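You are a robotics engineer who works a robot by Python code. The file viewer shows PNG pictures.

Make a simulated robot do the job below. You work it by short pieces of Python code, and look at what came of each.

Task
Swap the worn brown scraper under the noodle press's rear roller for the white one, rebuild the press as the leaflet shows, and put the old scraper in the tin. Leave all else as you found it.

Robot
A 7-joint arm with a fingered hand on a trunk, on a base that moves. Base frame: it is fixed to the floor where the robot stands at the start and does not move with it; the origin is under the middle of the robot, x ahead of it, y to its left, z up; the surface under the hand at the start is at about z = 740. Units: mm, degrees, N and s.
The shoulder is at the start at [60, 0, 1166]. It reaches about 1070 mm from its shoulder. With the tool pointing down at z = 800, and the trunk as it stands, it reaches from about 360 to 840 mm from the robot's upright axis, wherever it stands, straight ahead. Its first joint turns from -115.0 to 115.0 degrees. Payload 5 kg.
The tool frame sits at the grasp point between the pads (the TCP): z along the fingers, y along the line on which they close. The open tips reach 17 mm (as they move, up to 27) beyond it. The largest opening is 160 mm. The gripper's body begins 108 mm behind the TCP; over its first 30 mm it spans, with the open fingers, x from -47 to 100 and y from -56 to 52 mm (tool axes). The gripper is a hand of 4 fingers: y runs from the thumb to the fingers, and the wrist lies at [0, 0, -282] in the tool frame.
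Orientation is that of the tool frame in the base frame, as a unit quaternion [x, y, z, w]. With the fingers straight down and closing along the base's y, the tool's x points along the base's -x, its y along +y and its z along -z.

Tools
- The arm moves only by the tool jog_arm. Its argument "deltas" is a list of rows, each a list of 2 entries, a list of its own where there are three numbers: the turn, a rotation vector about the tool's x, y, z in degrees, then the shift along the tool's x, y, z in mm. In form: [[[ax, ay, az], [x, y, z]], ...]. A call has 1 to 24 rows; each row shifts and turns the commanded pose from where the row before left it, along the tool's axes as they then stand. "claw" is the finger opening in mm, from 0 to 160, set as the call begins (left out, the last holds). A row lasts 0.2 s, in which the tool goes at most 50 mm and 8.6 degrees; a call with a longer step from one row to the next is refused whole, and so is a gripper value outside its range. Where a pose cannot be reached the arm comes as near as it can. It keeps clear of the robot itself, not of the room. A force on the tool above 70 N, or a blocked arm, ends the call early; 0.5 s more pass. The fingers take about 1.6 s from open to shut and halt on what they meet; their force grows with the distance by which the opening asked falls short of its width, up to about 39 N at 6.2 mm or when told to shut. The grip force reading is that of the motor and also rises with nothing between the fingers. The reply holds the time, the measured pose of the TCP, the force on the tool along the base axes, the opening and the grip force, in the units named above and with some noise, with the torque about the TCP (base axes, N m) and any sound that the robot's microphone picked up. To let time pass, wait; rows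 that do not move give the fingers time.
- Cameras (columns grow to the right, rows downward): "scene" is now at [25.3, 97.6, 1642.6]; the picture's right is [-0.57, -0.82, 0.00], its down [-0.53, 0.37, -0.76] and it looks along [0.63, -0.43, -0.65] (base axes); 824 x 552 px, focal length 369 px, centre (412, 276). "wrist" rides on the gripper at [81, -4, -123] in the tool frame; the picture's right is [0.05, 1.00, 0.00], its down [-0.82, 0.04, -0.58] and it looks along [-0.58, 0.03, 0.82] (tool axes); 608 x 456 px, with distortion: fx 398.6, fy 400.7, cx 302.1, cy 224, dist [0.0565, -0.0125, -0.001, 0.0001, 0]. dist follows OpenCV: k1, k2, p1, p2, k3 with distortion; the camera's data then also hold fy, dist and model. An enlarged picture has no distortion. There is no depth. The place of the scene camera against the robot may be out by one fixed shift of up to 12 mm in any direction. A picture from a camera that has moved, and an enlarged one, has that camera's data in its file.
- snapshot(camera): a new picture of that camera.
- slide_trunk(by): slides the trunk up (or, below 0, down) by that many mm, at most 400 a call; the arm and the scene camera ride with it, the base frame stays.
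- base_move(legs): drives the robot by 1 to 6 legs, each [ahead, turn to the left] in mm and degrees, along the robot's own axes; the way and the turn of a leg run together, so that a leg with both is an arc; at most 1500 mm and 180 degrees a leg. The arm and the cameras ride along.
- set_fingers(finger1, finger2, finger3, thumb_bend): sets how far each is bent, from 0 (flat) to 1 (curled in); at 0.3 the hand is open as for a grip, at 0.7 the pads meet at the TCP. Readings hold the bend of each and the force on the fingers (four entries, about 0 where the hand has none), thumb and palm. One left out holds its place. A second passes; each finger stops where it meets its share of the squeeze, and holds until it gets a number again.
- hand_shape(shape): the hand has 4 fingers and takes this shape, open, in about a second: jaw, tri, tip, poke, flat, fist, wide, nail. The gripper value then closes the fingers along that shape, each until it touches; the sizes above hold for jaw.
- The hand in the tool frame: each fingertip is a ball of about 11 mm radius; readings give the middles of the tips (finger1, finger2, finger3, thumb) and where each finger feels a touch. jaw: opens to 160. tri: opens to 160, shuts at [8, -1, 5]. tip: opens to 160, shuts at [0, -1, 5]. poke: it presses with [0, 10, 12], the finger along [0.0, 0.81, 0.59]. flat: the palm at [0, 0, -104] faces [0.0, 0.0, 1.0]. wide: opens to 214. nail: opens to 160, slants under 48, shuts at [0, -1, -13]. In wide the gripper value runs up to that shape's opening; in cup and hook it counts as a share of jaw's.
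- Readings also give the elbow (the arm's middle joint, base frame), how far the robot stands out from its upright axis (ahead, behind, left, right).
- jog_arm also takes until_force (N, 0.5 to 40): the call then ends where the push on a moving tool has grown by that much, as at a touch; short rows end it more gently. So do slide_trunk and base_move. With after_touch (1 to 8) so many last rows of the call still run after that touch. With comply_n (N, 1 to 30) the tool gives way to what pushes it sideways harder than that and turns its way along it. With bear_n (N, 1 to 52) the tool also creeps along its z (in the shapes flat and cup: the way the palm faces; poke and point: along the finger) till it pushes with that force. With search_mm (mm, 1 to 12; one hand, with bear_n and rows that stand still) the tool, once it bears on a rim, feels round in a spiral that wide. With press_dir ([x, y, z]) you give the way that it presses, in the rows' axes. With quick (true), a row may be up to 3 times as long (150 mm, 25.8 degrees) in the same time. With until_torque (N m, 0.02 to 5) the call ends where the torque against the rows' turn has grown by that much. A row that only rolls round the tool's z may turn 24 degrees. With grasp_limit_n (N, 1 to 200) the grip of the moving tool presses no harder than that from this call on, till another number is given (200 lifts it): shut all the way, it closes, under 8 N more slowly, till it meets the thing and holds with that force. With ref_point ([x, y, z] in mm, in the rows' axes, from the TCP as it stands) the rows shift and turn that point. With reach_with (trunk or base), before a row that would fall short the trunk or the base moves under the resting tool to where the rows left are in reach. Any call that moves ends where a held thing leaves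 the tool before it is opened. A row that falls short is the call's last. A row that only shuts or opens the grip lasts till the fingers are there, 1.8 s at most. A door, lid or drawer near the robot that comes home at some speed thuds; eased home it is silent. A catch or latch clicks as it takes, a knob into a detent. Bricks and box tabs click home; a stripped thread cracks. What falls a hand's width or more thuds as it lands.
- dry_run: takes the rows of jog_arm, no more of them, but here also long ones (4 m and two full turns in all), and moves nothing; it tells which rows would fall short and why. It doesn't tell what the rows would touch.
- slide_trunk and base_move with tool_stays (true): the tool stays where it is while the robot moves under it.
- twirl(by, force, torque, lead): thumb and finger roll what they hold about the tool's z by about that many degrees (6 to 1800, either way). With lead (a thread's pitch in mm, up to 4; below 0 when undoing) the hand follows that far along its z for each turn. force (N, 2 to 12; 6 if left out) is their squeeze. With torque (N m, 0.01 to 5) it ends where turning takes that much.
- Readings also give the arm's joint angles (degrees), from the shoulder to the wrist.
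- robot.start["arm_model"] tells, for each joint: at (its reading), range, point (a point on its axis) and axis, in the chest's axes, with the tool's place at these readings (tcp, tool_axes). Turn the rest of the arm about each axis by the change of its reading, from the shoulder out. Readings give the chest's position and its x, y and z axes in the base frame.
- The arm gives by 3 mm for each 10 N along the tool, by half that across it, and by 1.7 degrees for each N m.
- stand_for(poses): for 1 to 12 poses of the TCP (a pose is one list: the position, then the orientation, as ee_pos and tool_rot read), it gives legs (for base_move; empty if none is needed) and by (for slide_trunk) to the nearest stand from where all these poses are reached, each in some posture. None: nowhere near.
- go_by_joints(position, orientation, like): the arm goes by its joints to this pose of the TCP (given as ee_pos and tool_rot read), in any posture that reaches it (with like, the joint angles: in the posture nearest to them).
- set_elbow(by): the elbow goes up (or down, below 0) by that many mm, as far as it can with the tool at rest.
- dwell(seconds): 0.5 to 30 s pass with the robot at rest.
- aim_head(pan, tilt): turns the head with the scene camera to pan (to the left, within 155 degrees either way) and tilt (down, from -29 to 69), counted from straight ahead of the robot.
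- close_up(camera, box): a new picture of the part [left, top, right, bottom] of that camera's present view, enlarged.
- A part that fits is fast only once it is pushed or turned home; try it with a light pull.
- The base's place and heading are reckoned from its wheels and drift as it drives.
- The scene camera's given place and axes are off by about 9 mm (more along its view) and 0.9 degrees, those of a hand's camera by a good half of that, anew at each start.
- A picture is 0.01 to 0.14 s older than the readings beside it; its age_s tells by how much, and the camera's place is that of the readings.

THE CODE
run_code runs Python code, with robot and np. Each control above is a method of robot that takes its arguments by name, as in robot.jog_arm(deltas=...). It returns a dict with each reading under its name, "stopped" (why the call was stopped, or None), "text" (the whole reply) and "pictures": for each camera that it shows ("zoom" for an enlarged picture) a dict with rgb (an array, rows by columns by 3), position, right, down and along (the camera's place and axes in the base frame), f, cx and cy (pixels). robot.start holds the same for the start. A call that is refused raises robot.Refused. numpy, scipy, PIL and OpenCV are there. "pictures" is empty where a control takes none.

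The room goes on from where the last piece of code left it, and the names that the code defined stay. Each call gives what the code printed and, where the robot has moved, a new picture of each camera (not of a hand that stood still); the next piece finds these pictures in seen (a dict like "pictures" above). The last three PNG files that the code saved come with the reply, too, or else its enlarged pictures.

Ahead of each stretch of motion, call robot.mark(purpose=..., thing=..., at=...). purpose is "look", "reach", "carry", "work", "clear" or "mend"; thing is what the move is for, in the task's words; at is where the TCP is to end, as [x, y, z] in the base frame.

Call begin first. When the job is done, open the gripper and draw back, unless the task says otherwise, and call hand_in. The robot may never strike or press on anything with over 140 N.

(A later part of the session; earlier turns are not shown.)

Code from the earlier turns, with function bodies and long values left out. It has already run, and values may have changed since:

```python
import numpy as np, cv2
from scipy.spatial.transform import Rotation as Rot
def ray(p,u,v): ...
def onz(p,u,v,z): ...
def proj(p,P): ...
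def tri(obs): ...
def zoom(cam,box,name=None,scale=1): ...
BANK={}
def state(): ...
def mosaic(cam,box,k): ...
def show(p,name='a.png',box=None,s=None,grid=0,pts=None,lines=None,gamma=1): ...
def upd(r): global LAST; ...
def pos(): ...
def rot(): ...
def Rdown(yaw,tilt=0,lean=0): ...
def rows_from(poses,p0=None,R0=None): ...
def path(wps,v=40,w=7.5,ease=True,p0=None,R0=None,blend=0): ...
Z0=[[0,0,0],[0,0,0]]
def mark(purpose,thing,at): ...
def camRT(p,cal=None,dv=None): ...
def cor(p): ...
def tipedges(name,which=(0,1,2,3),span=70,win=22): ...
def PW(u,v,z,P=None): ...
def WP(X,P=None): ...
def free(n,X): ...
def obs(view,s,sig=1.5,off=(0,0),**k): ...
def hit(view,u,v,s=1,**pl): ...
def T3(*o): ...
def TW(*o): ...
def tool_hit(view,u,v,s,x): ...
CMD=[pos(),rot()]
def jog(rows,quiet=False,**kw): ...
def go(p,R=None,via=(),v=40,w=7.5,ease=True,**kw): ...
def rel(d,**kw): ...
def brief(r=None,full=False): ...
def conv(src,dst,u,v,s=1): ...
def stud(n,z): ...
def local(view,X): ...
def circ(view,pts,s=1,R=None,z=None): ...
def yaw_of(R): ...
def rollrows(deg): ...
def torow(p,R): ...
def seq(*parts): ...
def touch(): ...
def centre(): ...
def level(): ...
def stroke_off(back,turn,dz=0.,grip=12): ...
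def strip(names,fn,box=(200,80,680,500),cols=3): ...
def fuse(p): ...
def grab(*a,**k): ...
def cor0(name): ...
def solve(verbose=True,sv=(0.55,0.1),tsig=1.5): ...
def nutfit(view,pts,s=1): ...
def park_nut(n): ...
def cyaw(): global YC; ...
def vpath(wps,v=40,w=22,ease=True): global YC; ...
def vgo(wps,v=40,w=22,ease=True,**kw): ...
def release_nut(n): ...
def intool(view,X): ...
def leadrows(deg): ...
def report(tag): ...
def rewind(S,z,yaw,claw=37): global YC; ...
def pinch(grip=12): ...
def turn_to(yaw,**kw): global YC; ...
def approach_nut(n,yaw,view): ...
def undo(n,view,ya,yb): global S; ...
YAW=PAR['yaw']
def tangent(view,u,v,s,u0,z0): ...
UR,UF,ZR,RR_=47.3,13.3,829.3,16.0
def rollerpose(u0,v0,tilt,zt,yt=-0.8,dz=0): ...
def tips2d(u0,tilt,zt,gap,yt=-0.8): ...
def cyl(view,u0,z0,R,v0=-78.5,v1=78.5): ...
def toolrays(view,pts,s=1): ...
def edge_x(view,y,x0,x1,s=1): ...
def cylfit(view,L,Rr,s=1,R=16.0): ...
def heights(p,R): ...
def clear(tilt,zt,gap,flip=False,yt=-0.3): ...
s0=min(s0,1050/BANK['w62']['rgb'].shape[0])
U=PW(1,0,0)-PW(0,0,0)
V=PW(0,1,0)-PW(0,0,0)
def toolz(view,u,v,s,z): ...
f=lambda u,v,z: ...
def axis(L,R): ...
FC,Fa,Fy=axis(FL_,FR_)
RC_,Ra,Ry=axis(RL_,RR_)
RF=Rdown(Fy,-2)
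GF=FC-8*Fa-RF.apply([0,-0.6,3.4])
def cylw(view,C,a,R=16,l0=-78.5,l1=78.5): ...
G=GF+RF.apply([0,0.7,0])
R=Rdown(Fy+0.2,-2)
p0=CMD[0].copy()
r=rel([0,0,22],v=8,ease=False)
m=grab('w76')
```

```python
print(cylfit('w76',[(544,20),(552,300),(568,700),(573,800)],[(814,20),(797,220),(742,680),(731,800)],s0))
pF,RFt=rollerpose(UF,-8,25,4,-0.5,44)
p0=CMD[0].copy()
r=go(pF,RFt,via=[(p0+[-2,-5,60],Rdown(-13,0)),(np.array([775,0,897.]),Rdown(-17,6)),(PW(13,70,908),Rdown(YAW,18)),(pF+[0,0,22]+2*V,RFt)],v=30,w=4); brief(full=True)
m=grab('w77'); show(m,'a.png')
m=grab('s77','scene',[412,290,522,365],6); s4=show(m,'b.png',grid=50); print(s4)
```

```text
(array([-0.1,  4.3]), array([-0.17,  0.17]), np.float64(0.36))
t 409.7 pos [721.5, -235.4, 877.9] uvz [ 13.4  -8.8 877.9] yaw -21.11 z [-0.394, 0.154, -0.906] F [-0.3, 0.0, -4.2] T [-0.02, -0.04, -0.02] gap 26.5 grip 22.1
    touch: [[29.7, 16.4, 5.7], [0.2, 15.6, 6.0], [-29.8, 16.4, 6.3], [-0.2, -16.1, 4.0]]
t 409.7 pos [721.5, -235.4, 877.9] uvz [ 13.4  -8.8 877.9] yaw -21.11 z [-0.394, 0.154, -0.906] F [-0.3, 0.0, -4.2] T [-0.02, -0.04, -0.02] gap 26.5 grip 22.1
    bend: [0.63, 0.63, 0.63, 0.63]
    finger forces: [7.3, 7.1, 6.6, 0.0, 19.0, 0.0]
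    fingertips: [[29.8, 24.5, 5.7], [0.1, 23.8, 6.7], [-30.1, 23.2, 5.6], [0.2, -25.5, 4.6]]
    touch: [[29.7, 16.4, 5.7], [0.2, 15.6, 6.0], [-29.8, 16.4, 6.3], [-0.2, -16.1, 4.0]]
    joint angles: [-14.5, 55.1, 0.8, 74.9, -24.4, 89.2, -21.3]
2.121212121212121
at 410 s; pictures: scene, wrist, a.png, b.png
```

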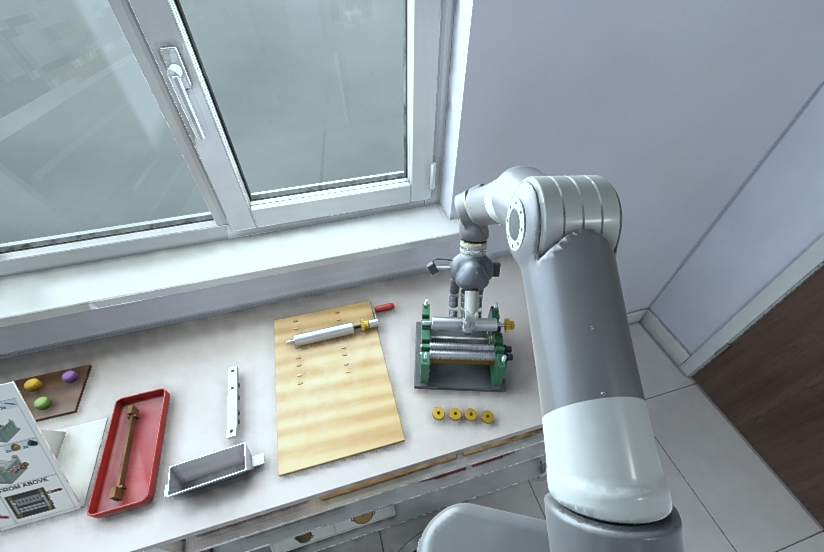

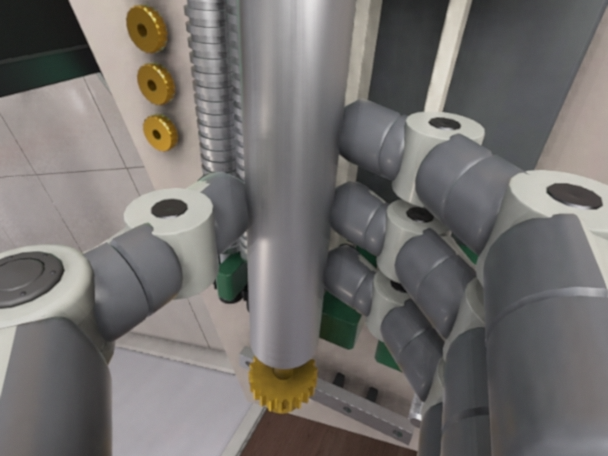

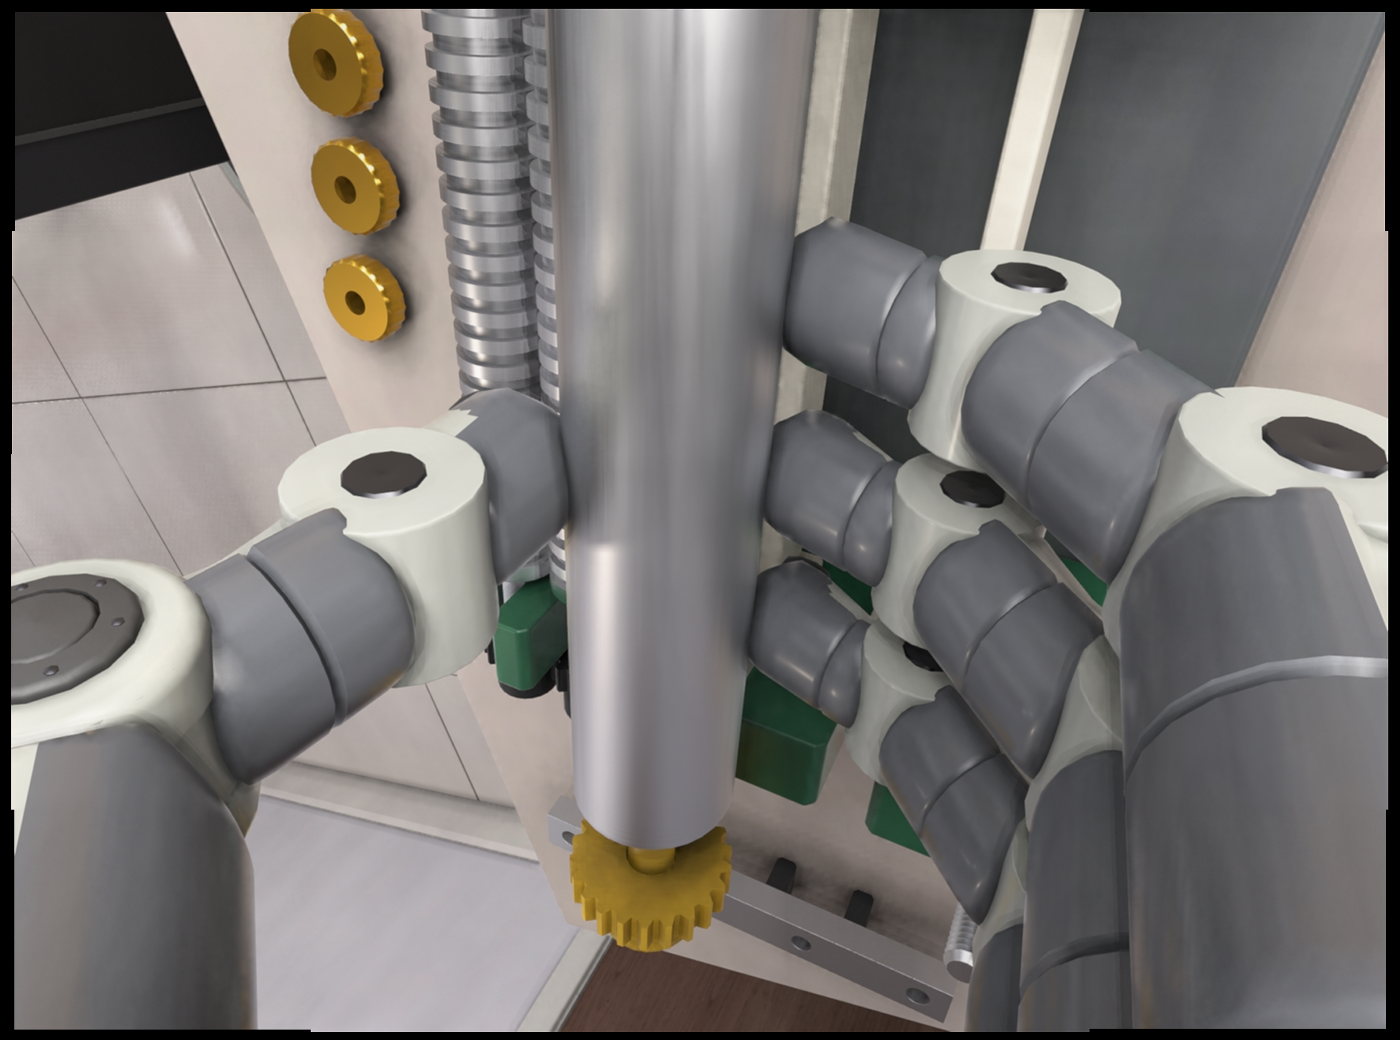

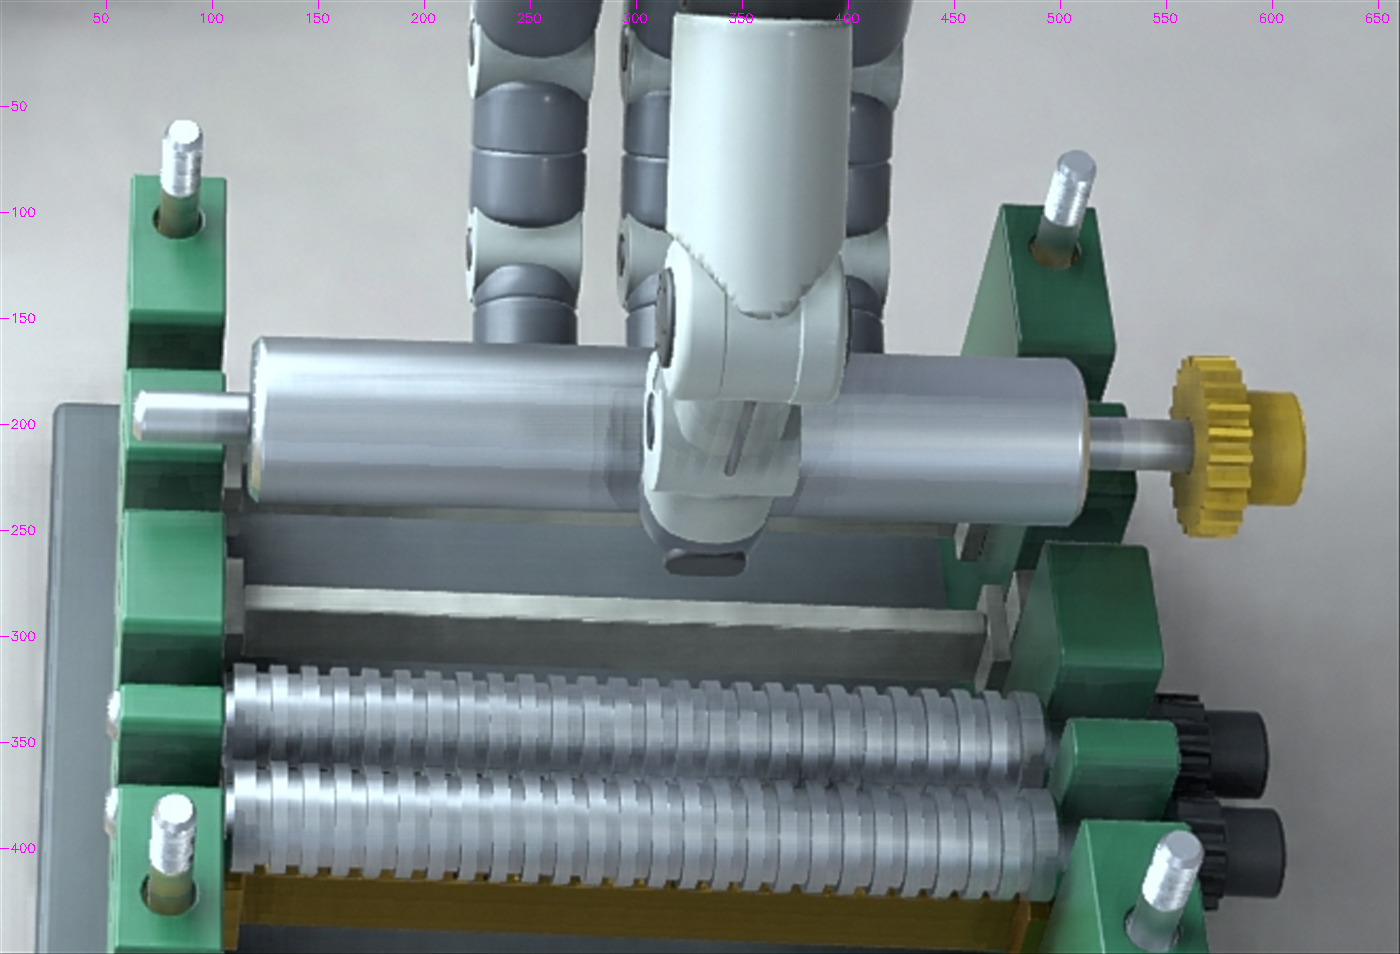

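```python
def circ(view,u0,v0,z0,R,n=30):
    return proj(cor(view),[PW(u0+R*np.cos(t),v0,z0+R*np.sin(t)) for t in np.linspace(0,2*np.pi,n)])
Cc=WP(pos()+rot().apply([0,-0.1,4.4])); print(Cc)
print('axis left',hit('s77',134,416,s4,z=Cc[2]).round(1),hit('s77',250,419,s4,z=Cc[2]).round(1),hit('s77',259,420,s4,z=Cc[2]).round(1),'right',hit('s77',1069,443,s4,z=Cc[2]).round(1),hit('s77',1140,444,s4,z=Cc[2]).round(1))
print('plates',hit('s77',222,512,s4,z=851).round(1),hit('s77',1046,545,s4,z=851).round(1),hit('s77',1148,546,s4,z=851).round(1),hit('s77',222,446,s4,z=851).round(1))
v0=-0.8
L=cyl('s77',Cc[0],Cc[2],16)+[circ('s77',Cc[0],v0+77.8,Cc[2],16),circ('s77',Cc[0],v0+79.3,Cc[2],14.5),circ('s77',Cc[0],v0-77.8,Cc[2],16),circ('s77',Cc[0],v0-101.5,Cc[2],18)]
L+=[proj(cor('s77'),[PW(u,v,851) for u in (-90,90)]) for v in (80.2,100,-80.2,-100)]
L+=[proj(cor('s77'),[PW(u,v,851) for v in (80,100)]) for u in (UF-7.5,UF+7.5)]+[proj(cor('s77'),[PW(u,v,851) for v in (-80,-100)]) for u in (UF-7.5,UF+7.5)]
show(BANK['s77'],'a.png',lines=L)
L=cyl('w77',Cc[0],Cc[2],16)+[circ('w77',Cc[0],v0-77.8,Cc[2],16),circ('w77',Cc[0],v0-101.5,Cc[2],18)]
L+=[proj(cor('w77'),[PW(u,v,851) for u,v in [(a,-80.2),(b,-80.2),(b,-100),(a,-100),(a,-80.2)]]) for a,b in [(UF+7.5,UR-7.5),(UR+7.5,90),(-41.3,-34.2)]]
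show(BANK['w77'],'b.png',lines=L,box=(500,700,1400,1300))
```

```text
[ 11.45  -8.81 873.96]
axis left [ 11.6  99.2 874. ] [ 11.8  76.7 874. ] [ 11.6  75.  874. ] right [ 12.5 -81.2 874. ] [ 12.8 -94.9 874. ]
plates [  5.7  81.2 851. ] [  4.4 -79.7 851. ] [  5.  -99.6 851. ] [ 21.4  81.3 851. ]
at 410 s; pictures: a.png, b.png
```

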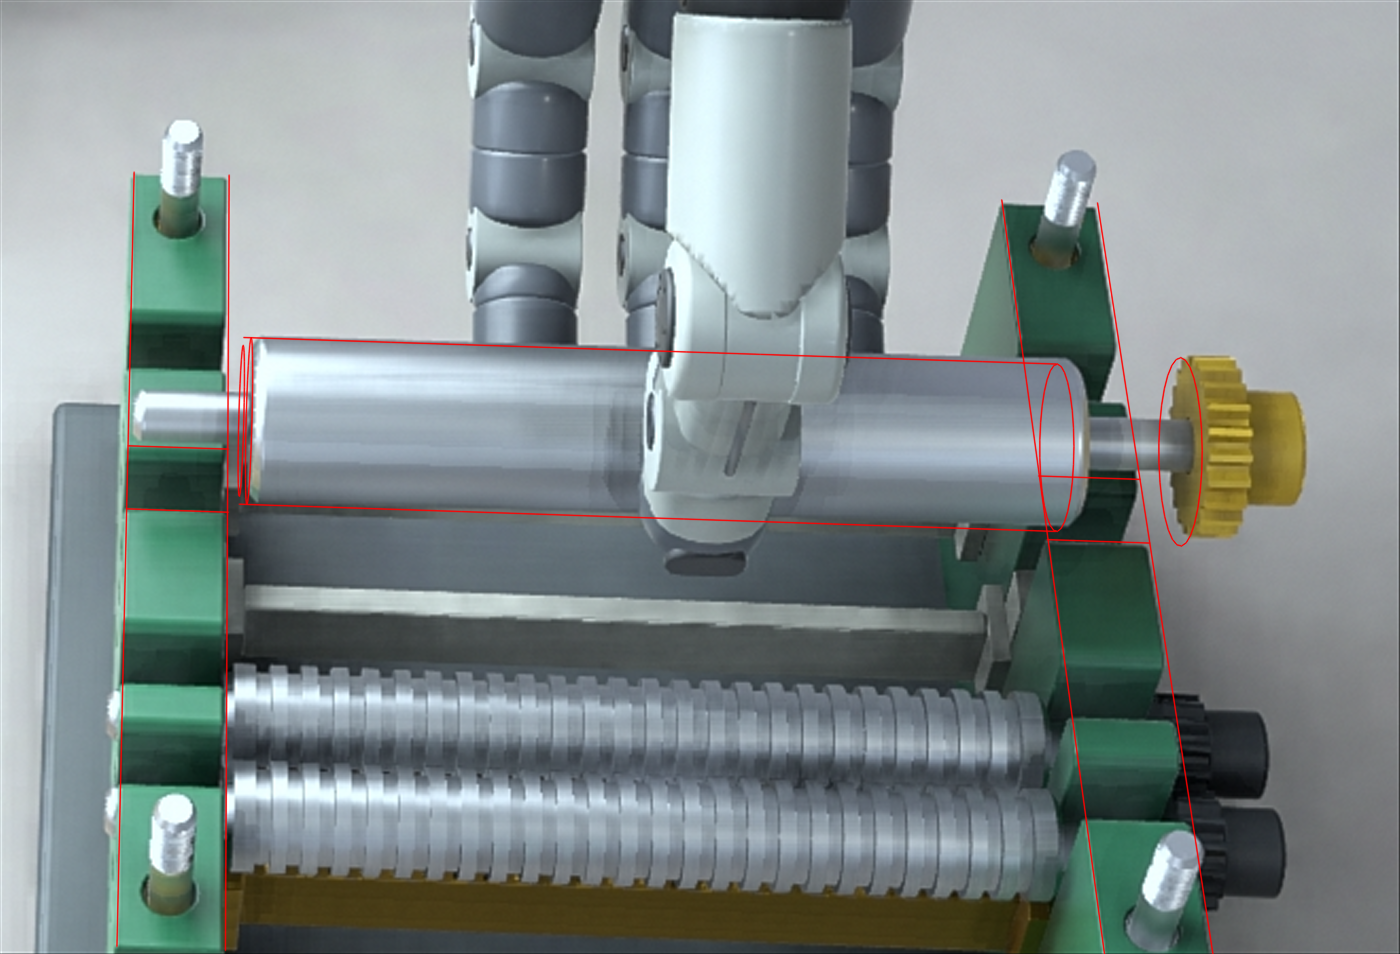

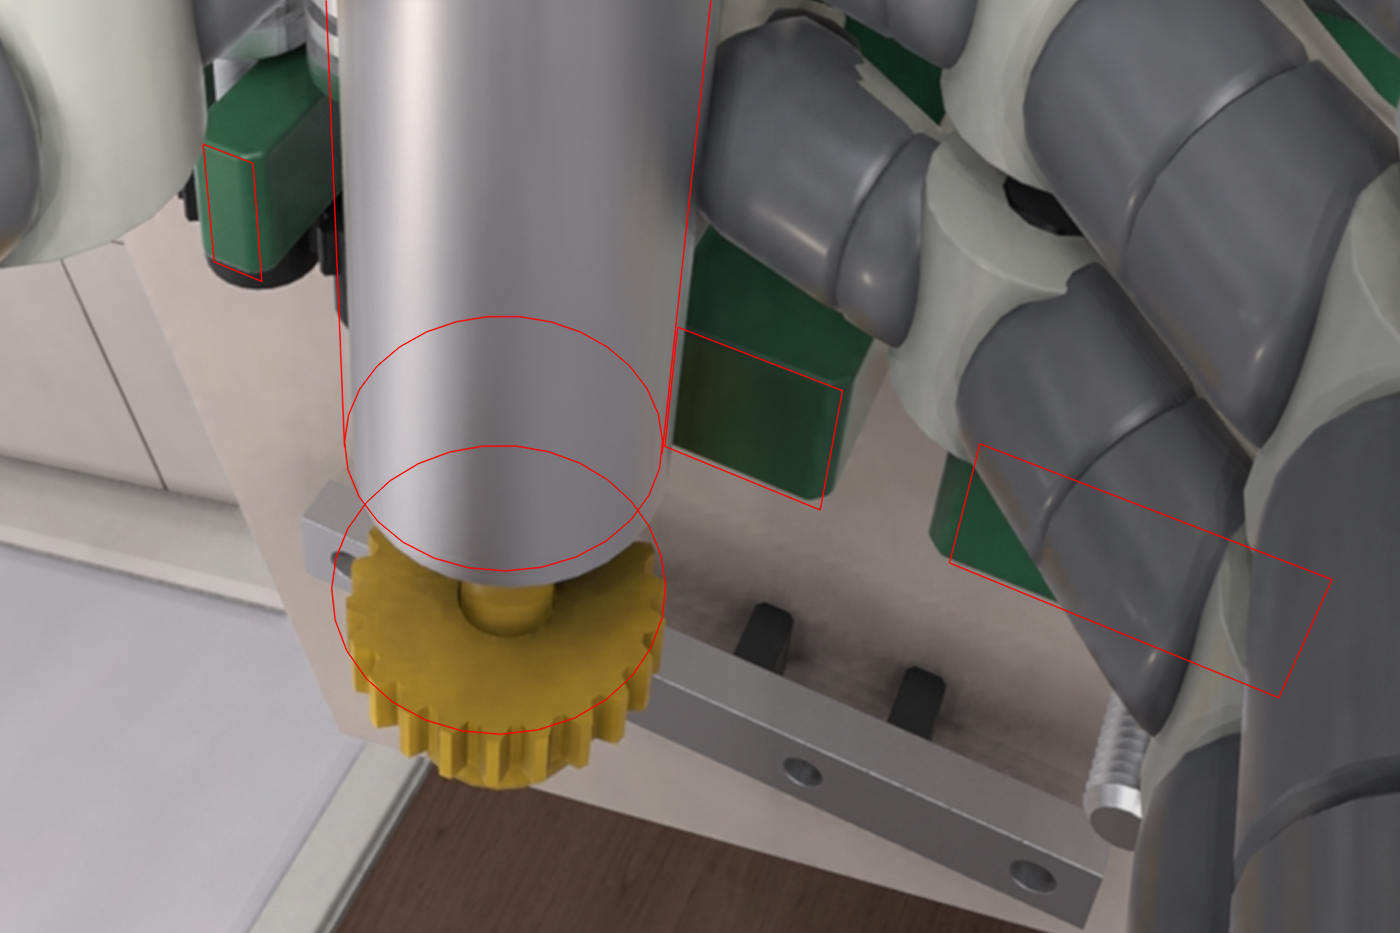

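```python
p0=CMD[0].copy(); R1=Rot.from_euler('z',-0.3,degrees=True)*CMD[1]
q=p0+1.2*U+3.2*V
r=jog(path([(q+[0,0,-4],R1)],v=7,ease=False,p0=p0,R0=CMD[1])+path([(np.r_[q[:2],832.5],R1)],v=4.5,ease=False,p0=q+[0,0,-4],R0=R1),until_force=3.5); brief(full=True)
print('roller centre',WP(pos()+rot().apply([0,-0.1,4.4])))
m=grab('w78'); show(m,'a.png')
m=grab('s78','scene',[412,290,522,365],6); show(m,'b.png',lines=cyl('s78',UF,ZR,16))
```

```text
t 412.6 pos [725.3, -231.7, 838.1] uvz [ 15.6  -4.  838.1] yaw -21.11 z [-0.394, 0.154, -0.906] F [0.2, 0.3, -4.6] T [0.03, -0.04, -0.02] gap 27.1 grip 22.0
    touch: [[30.5, 15.5, 5.6], [0.4, 15.2, 5.8], [-29.8, 14.8, 6.2], [0.5, -16.3, 4.8]]
    stopped in row 11: the force on the tool changed by as much as was asked; the commanded pose now lies on the row's line, as far along as the tool got
t 412.6 pos [725.3, -231.7, 838.1] uvz [ 15.6  -4.  838.1] yaw -21.11 z [-0.394, 0.154, -0.906] F [0.2, 0.3, -4.6] T [0.03, -0.04, -0.02] gap 27.1 grip 22.0
    bend: [0.64, 0.64, 0.64, 0.63]
    finger forces: [7.7, 7.2, 6.9, 0.0, 23.5, 0.0]
    fingertips: [[29.8, 24.5, 5.7], [0.5, 23.7, 6.6], [-30.1, 23.2, 5.6], [0.2, -25.5, 4.6]]
    touch: [[30.5, 15.5, 5.6], [0.4, 15.2, 5.8], [-29.8, 14.8, 6.2], [0.5, -16.3, 4.8]]
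    joint angles: [-14.7, 59.1, 1.0, 73.8, -23.0, 85.5, -19.6]
    stopped in row 11: the force on the tool changed by as much as was asked; the commanded pose now lies on the row's line, as far along as the tool got
roller centre [ 13.68  -4.   834.16]
at 413 s; pictures: scene, wrist, a.png, b.png
```

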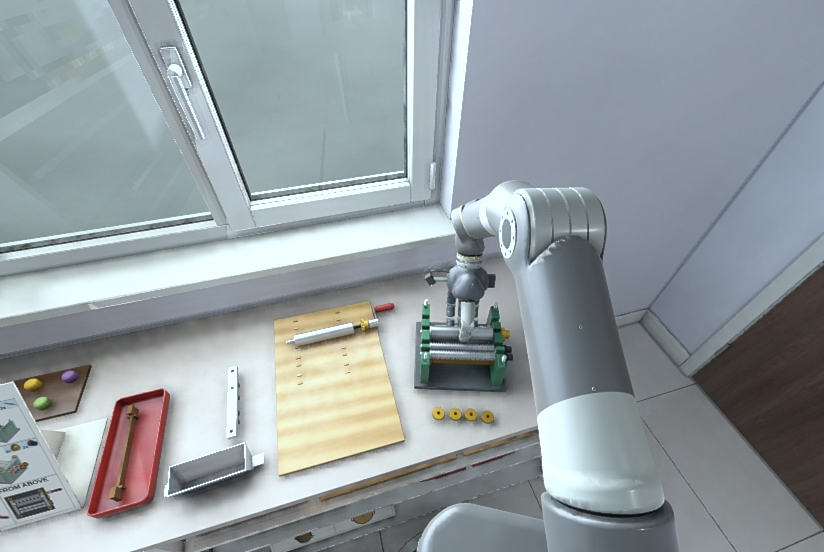

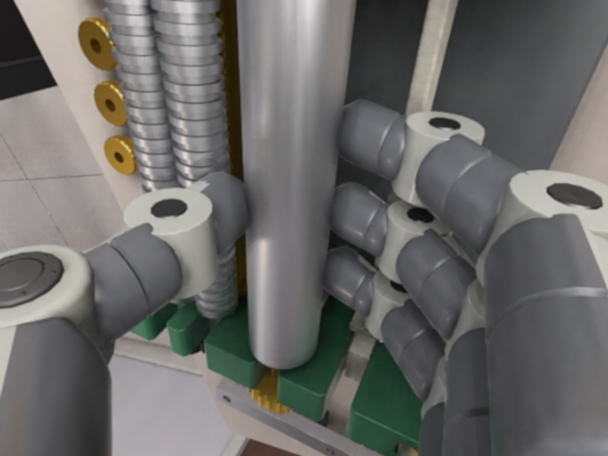

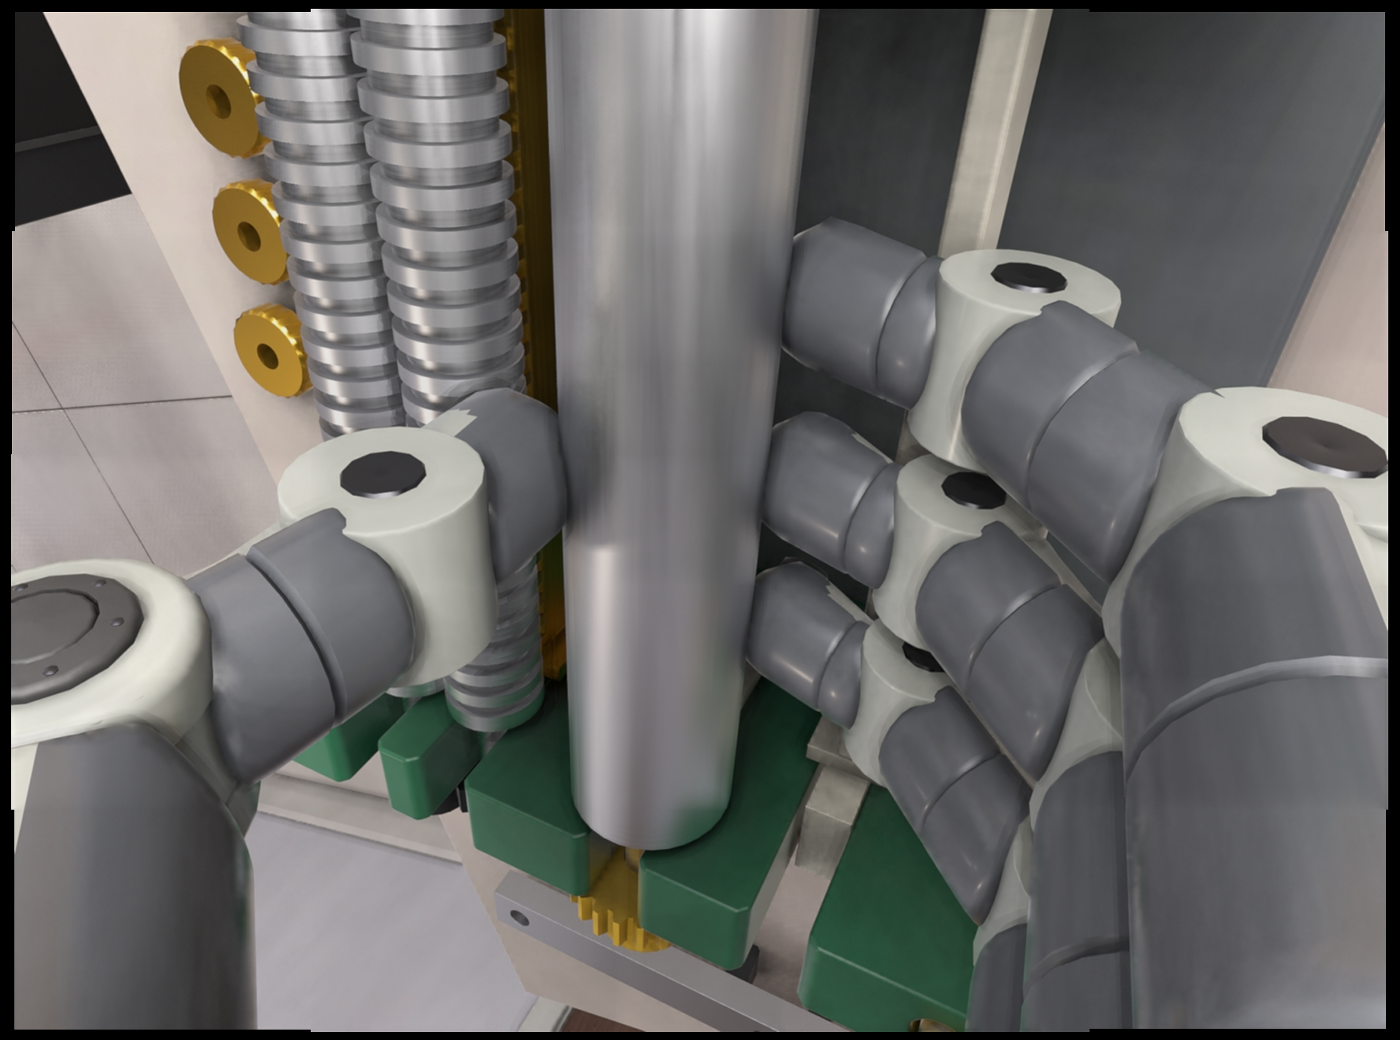

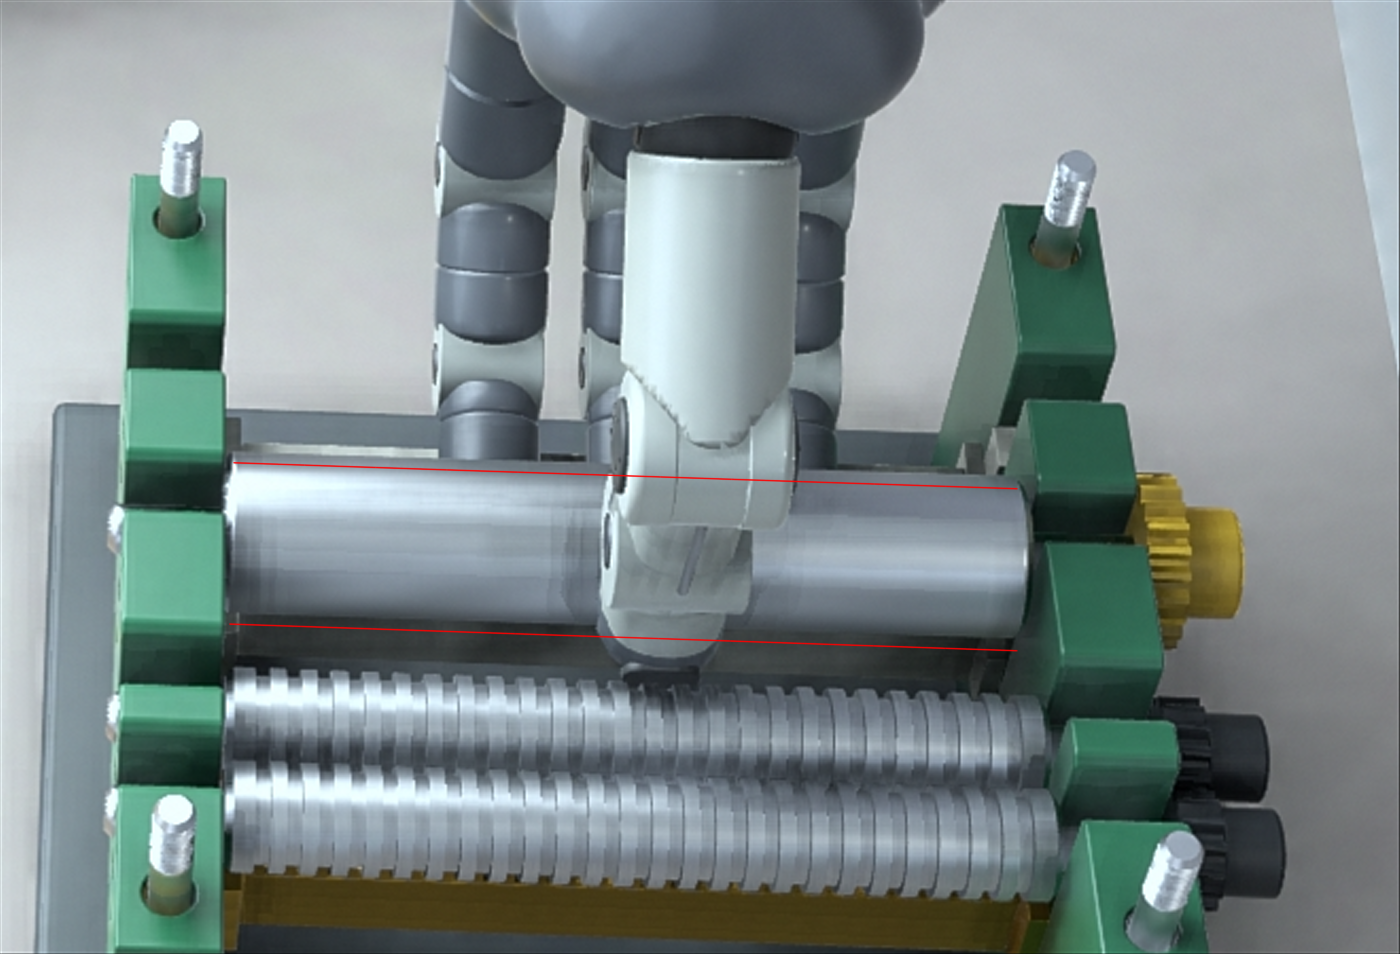

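```python
mark('clear','front roller',PW(16,-4,890))
p0=CMD[0].copy(); R=CMD[1]
r=jog(rows_from([(p0+0.5*U+[0,0,1.2],R),(p0+0.8*U+[0,0,2.2],R)],p0,R),claw=34); print(r['finger forces'])
p0=CMD[0].copy()
r=jog(rows_from([(p0+[0,0,4],R),(p0+[0,0,11],R),(p0+[0,0,24],R),(p0+[0,0,44],R)],p0,R),claw=42); print(r['finger forces'])
m=grab('w79'); show(m,'a.png',lines=cyl('w79',UF,ZR,16))
m=grab('s79','scene',[412,290,522,365],6); show(m,'b.png',lines=cyl('s79',UF,ZR,16))
```

```text
t 413.4 pos [725.8, -233.3, 840.2] uvz [ 16.7  -5.3 840.2] yaw -21.14 z [-0.395, 0.151, -0.906] F [0.7, -1.2, 0.1] T [0.02, 0.0, -0.01] gap 31.3 grip 0.2
[0.1, 0.2, 0.1, 0.0, 0.0, 0.0]
t 414.8 pos [724.9, -232.0, 883.8] uvz [ 15.4  -4.4 883.8] yaw -21.00 z [-0.394, 0.153, -0.906] F [0.5, -1.2, 0.2] T [-0.01, 0.01, 0.0] gap 41.4 grip 0.0
[0.0, 0.0, 0.1, 0.1, 0.1, 0.0]
at 415 s; pictures: scene, wrist, a.png, b.png
```

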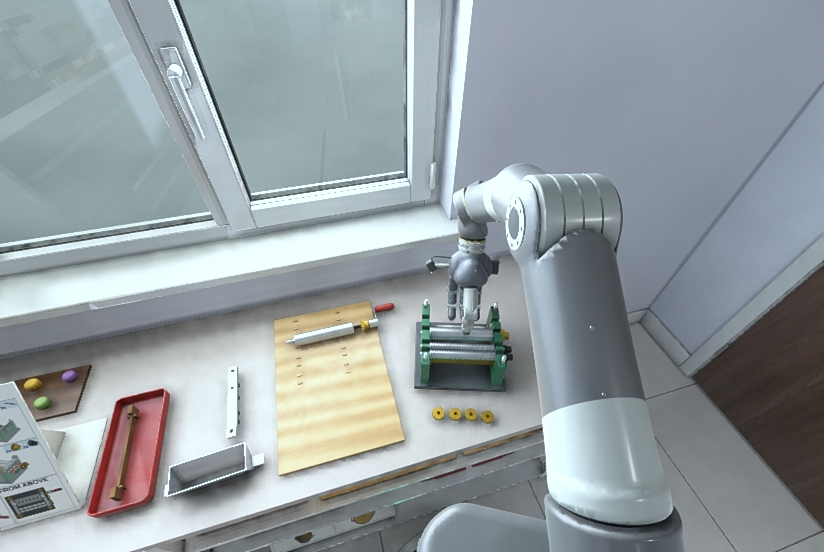

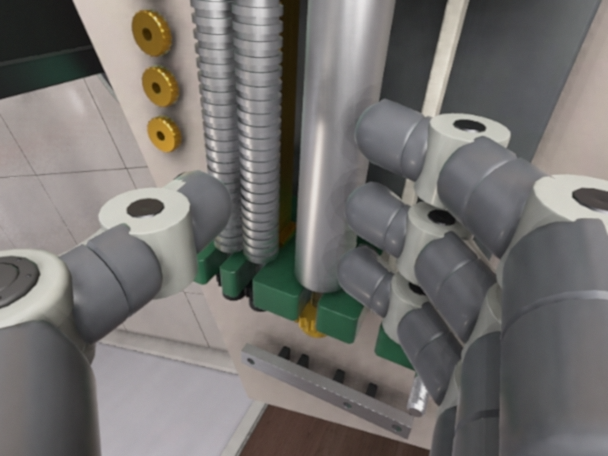

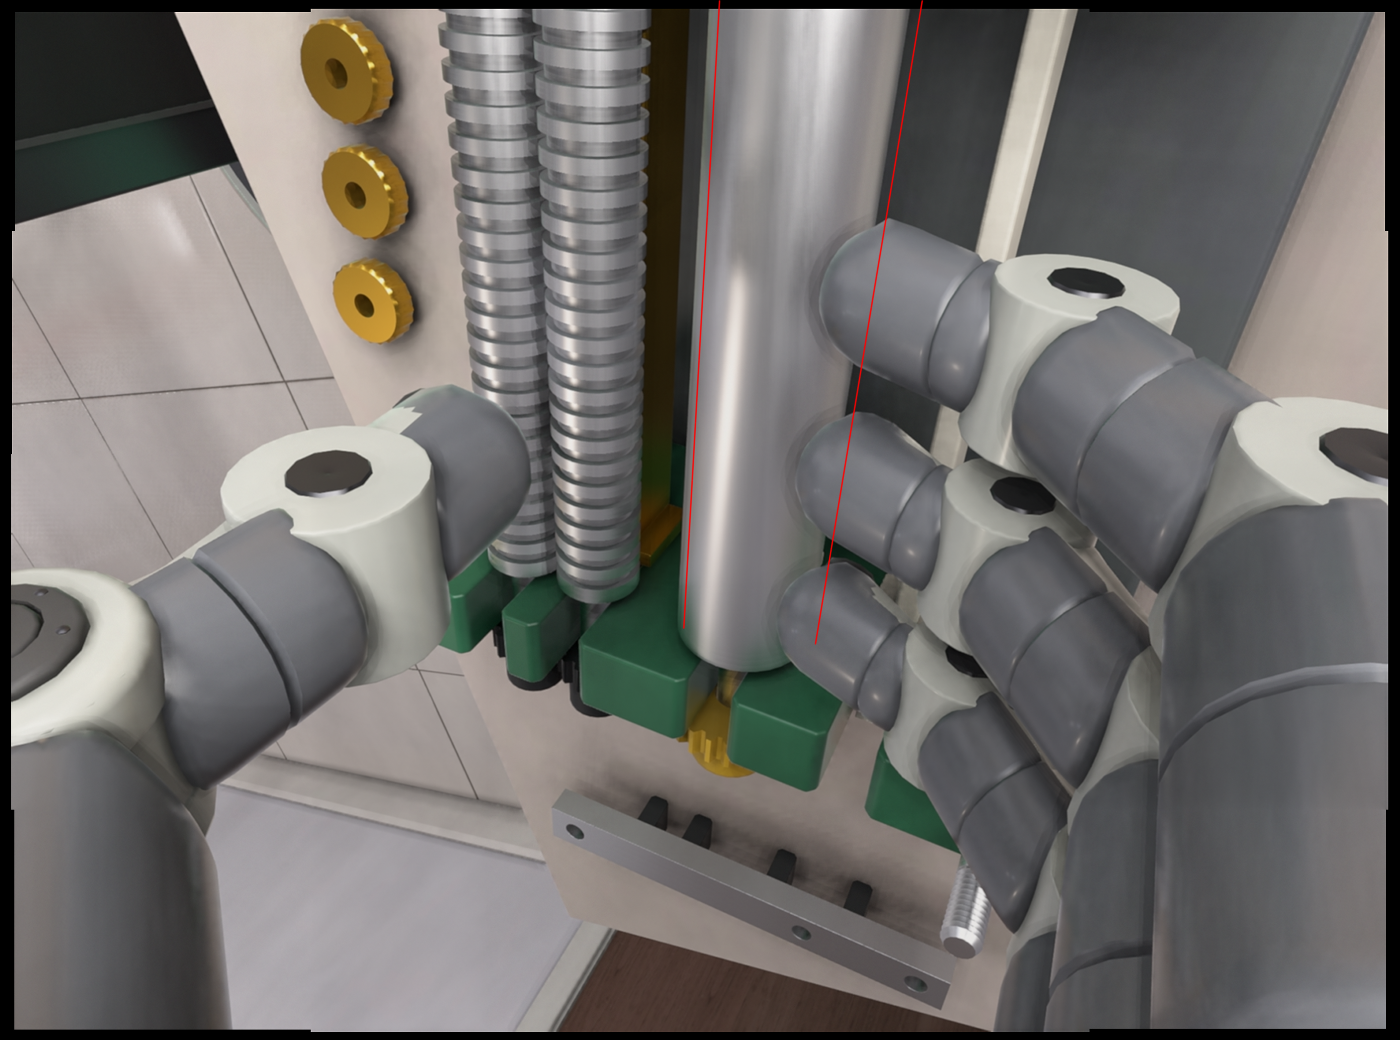

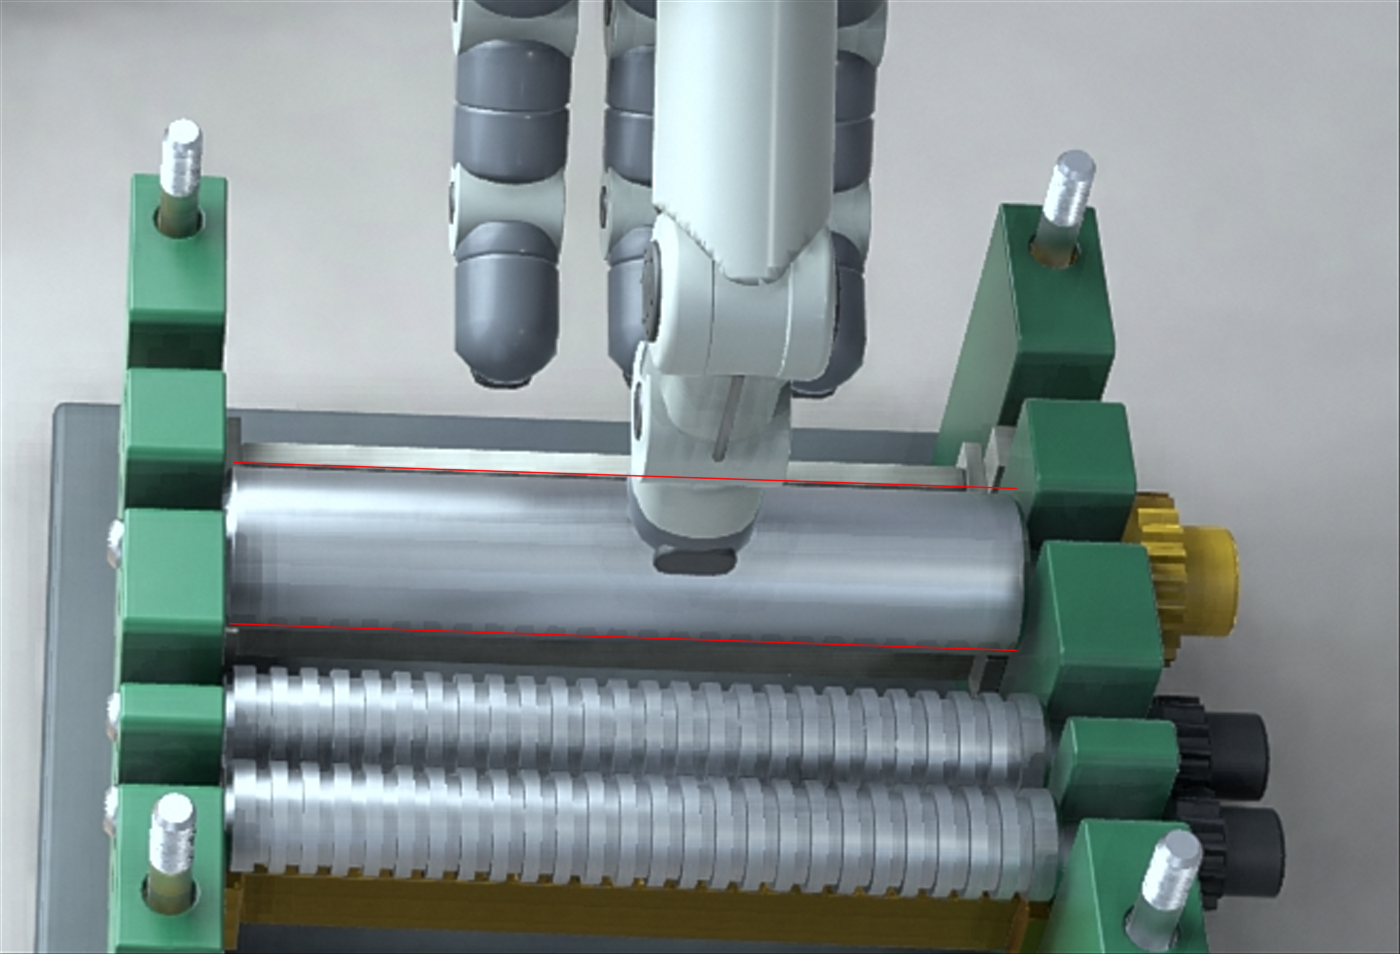

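```python
RR2=Rdown(Ry+0.3,-2); GR=RC_-32*Ra-RR2.apply([0,-1.2,3.0]); print(GR)
for t in (40,43,46):
    pe,Re=rollerpose(UR,-32,t,4,-0.3,6); ph,Rh=rollerpose(UR,-32,t,4,-0.3,60)
    d=robot.dry_run(deltas=rows_from([(ph,Rh),(pe,Re)],pos(),rot())); print(t,d['text'][:150])
d=robot.dry_run(deltas=rows_from([(GR+[0,0,100],RR2),(GR,RR2),(GR+[-20,-20,165],RR2)],pos(),rot())); print(d['text'][:200])
if d['text'].startswith('every'):
    mark('reach','rear roller',GR)
    p0=CMD[0].copy()
    r=go(GR+[0,0,34],RR2,via=[(p0+[8,40,28],Rdown(-19,20)),(np.array([810,-60,905.]),Rdown(-10,6)),(GR+[-12,-20,80],RR2)],v=42,claw=42); brief(full=True)
    m=grab('w80'); show(m,'a.png',lines=cylw('w80',RC_,Ra))
```

```text
[878.15  72.86 770.23]
40 every row is in reach
fingertips at the last pose, as now bent (base frame): [[776.0, -250.0, 813.0], [766.0, -278.0, 814.0], [755.0, -306.0, 814.0], 
43 every row is in reach
fingertips at the last pose, as now bent (base frame): [[775.0, -250.0, 812.0], [764.0, -278.0, 813.0], [754.0, -306.0, 813.0], 
46 would fall short: row 1, 2 (row 1: the arm is stretched; short by 4.0 mm and 2.0 degrees; no clear posture reaches the last pose from here; it does wi
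every row is in reach
fingertips at the last pose, as now bent (base frame): [[893.0, 79.0, 929.0], [891.0, 49.0, 930.0], [889.0, 19.0, 930.0], [827.0, 54.0, 930.0]]
t 417.5 pos [879.6, 73.0, 803.4] uvz [ 50.9 335.7 803.4] yaw -3.81 z [0.032, -0.005, -0.999] F [-0.8, 0.2, 0.1] T [-0.03, -0.02, -0.01] gap 41.6 grip 0.1
t 417.5 pos [879.6, 73.0, 803.4] uvz [ 50.9 335.7 803.4] yaw -3.81 z [0.032, -0.005, -0.999] F [-0.8, 0.2, 0.1] T [-0.03, -0.02, -0.01] gap 41.6 grip 0.1
    bend: [0.59, 0.6, 0.6, 0.59]
    finger forces: [0.0, 0.1, 0.0, 0.0, 0.1, 0.1]
    fingertips: [[29.2, 31.4, 7.6], [-0.3, 30.9, 5.9], [-29.4, 31.6, 5.4], [0.3, -33.0, 4.7]]
    joint angles: [-42.5, 65.0, 4.5, 62.9, -22.1, 59.1, 5.9]
at 418 s; pictures: scene, wrist, a.png
```

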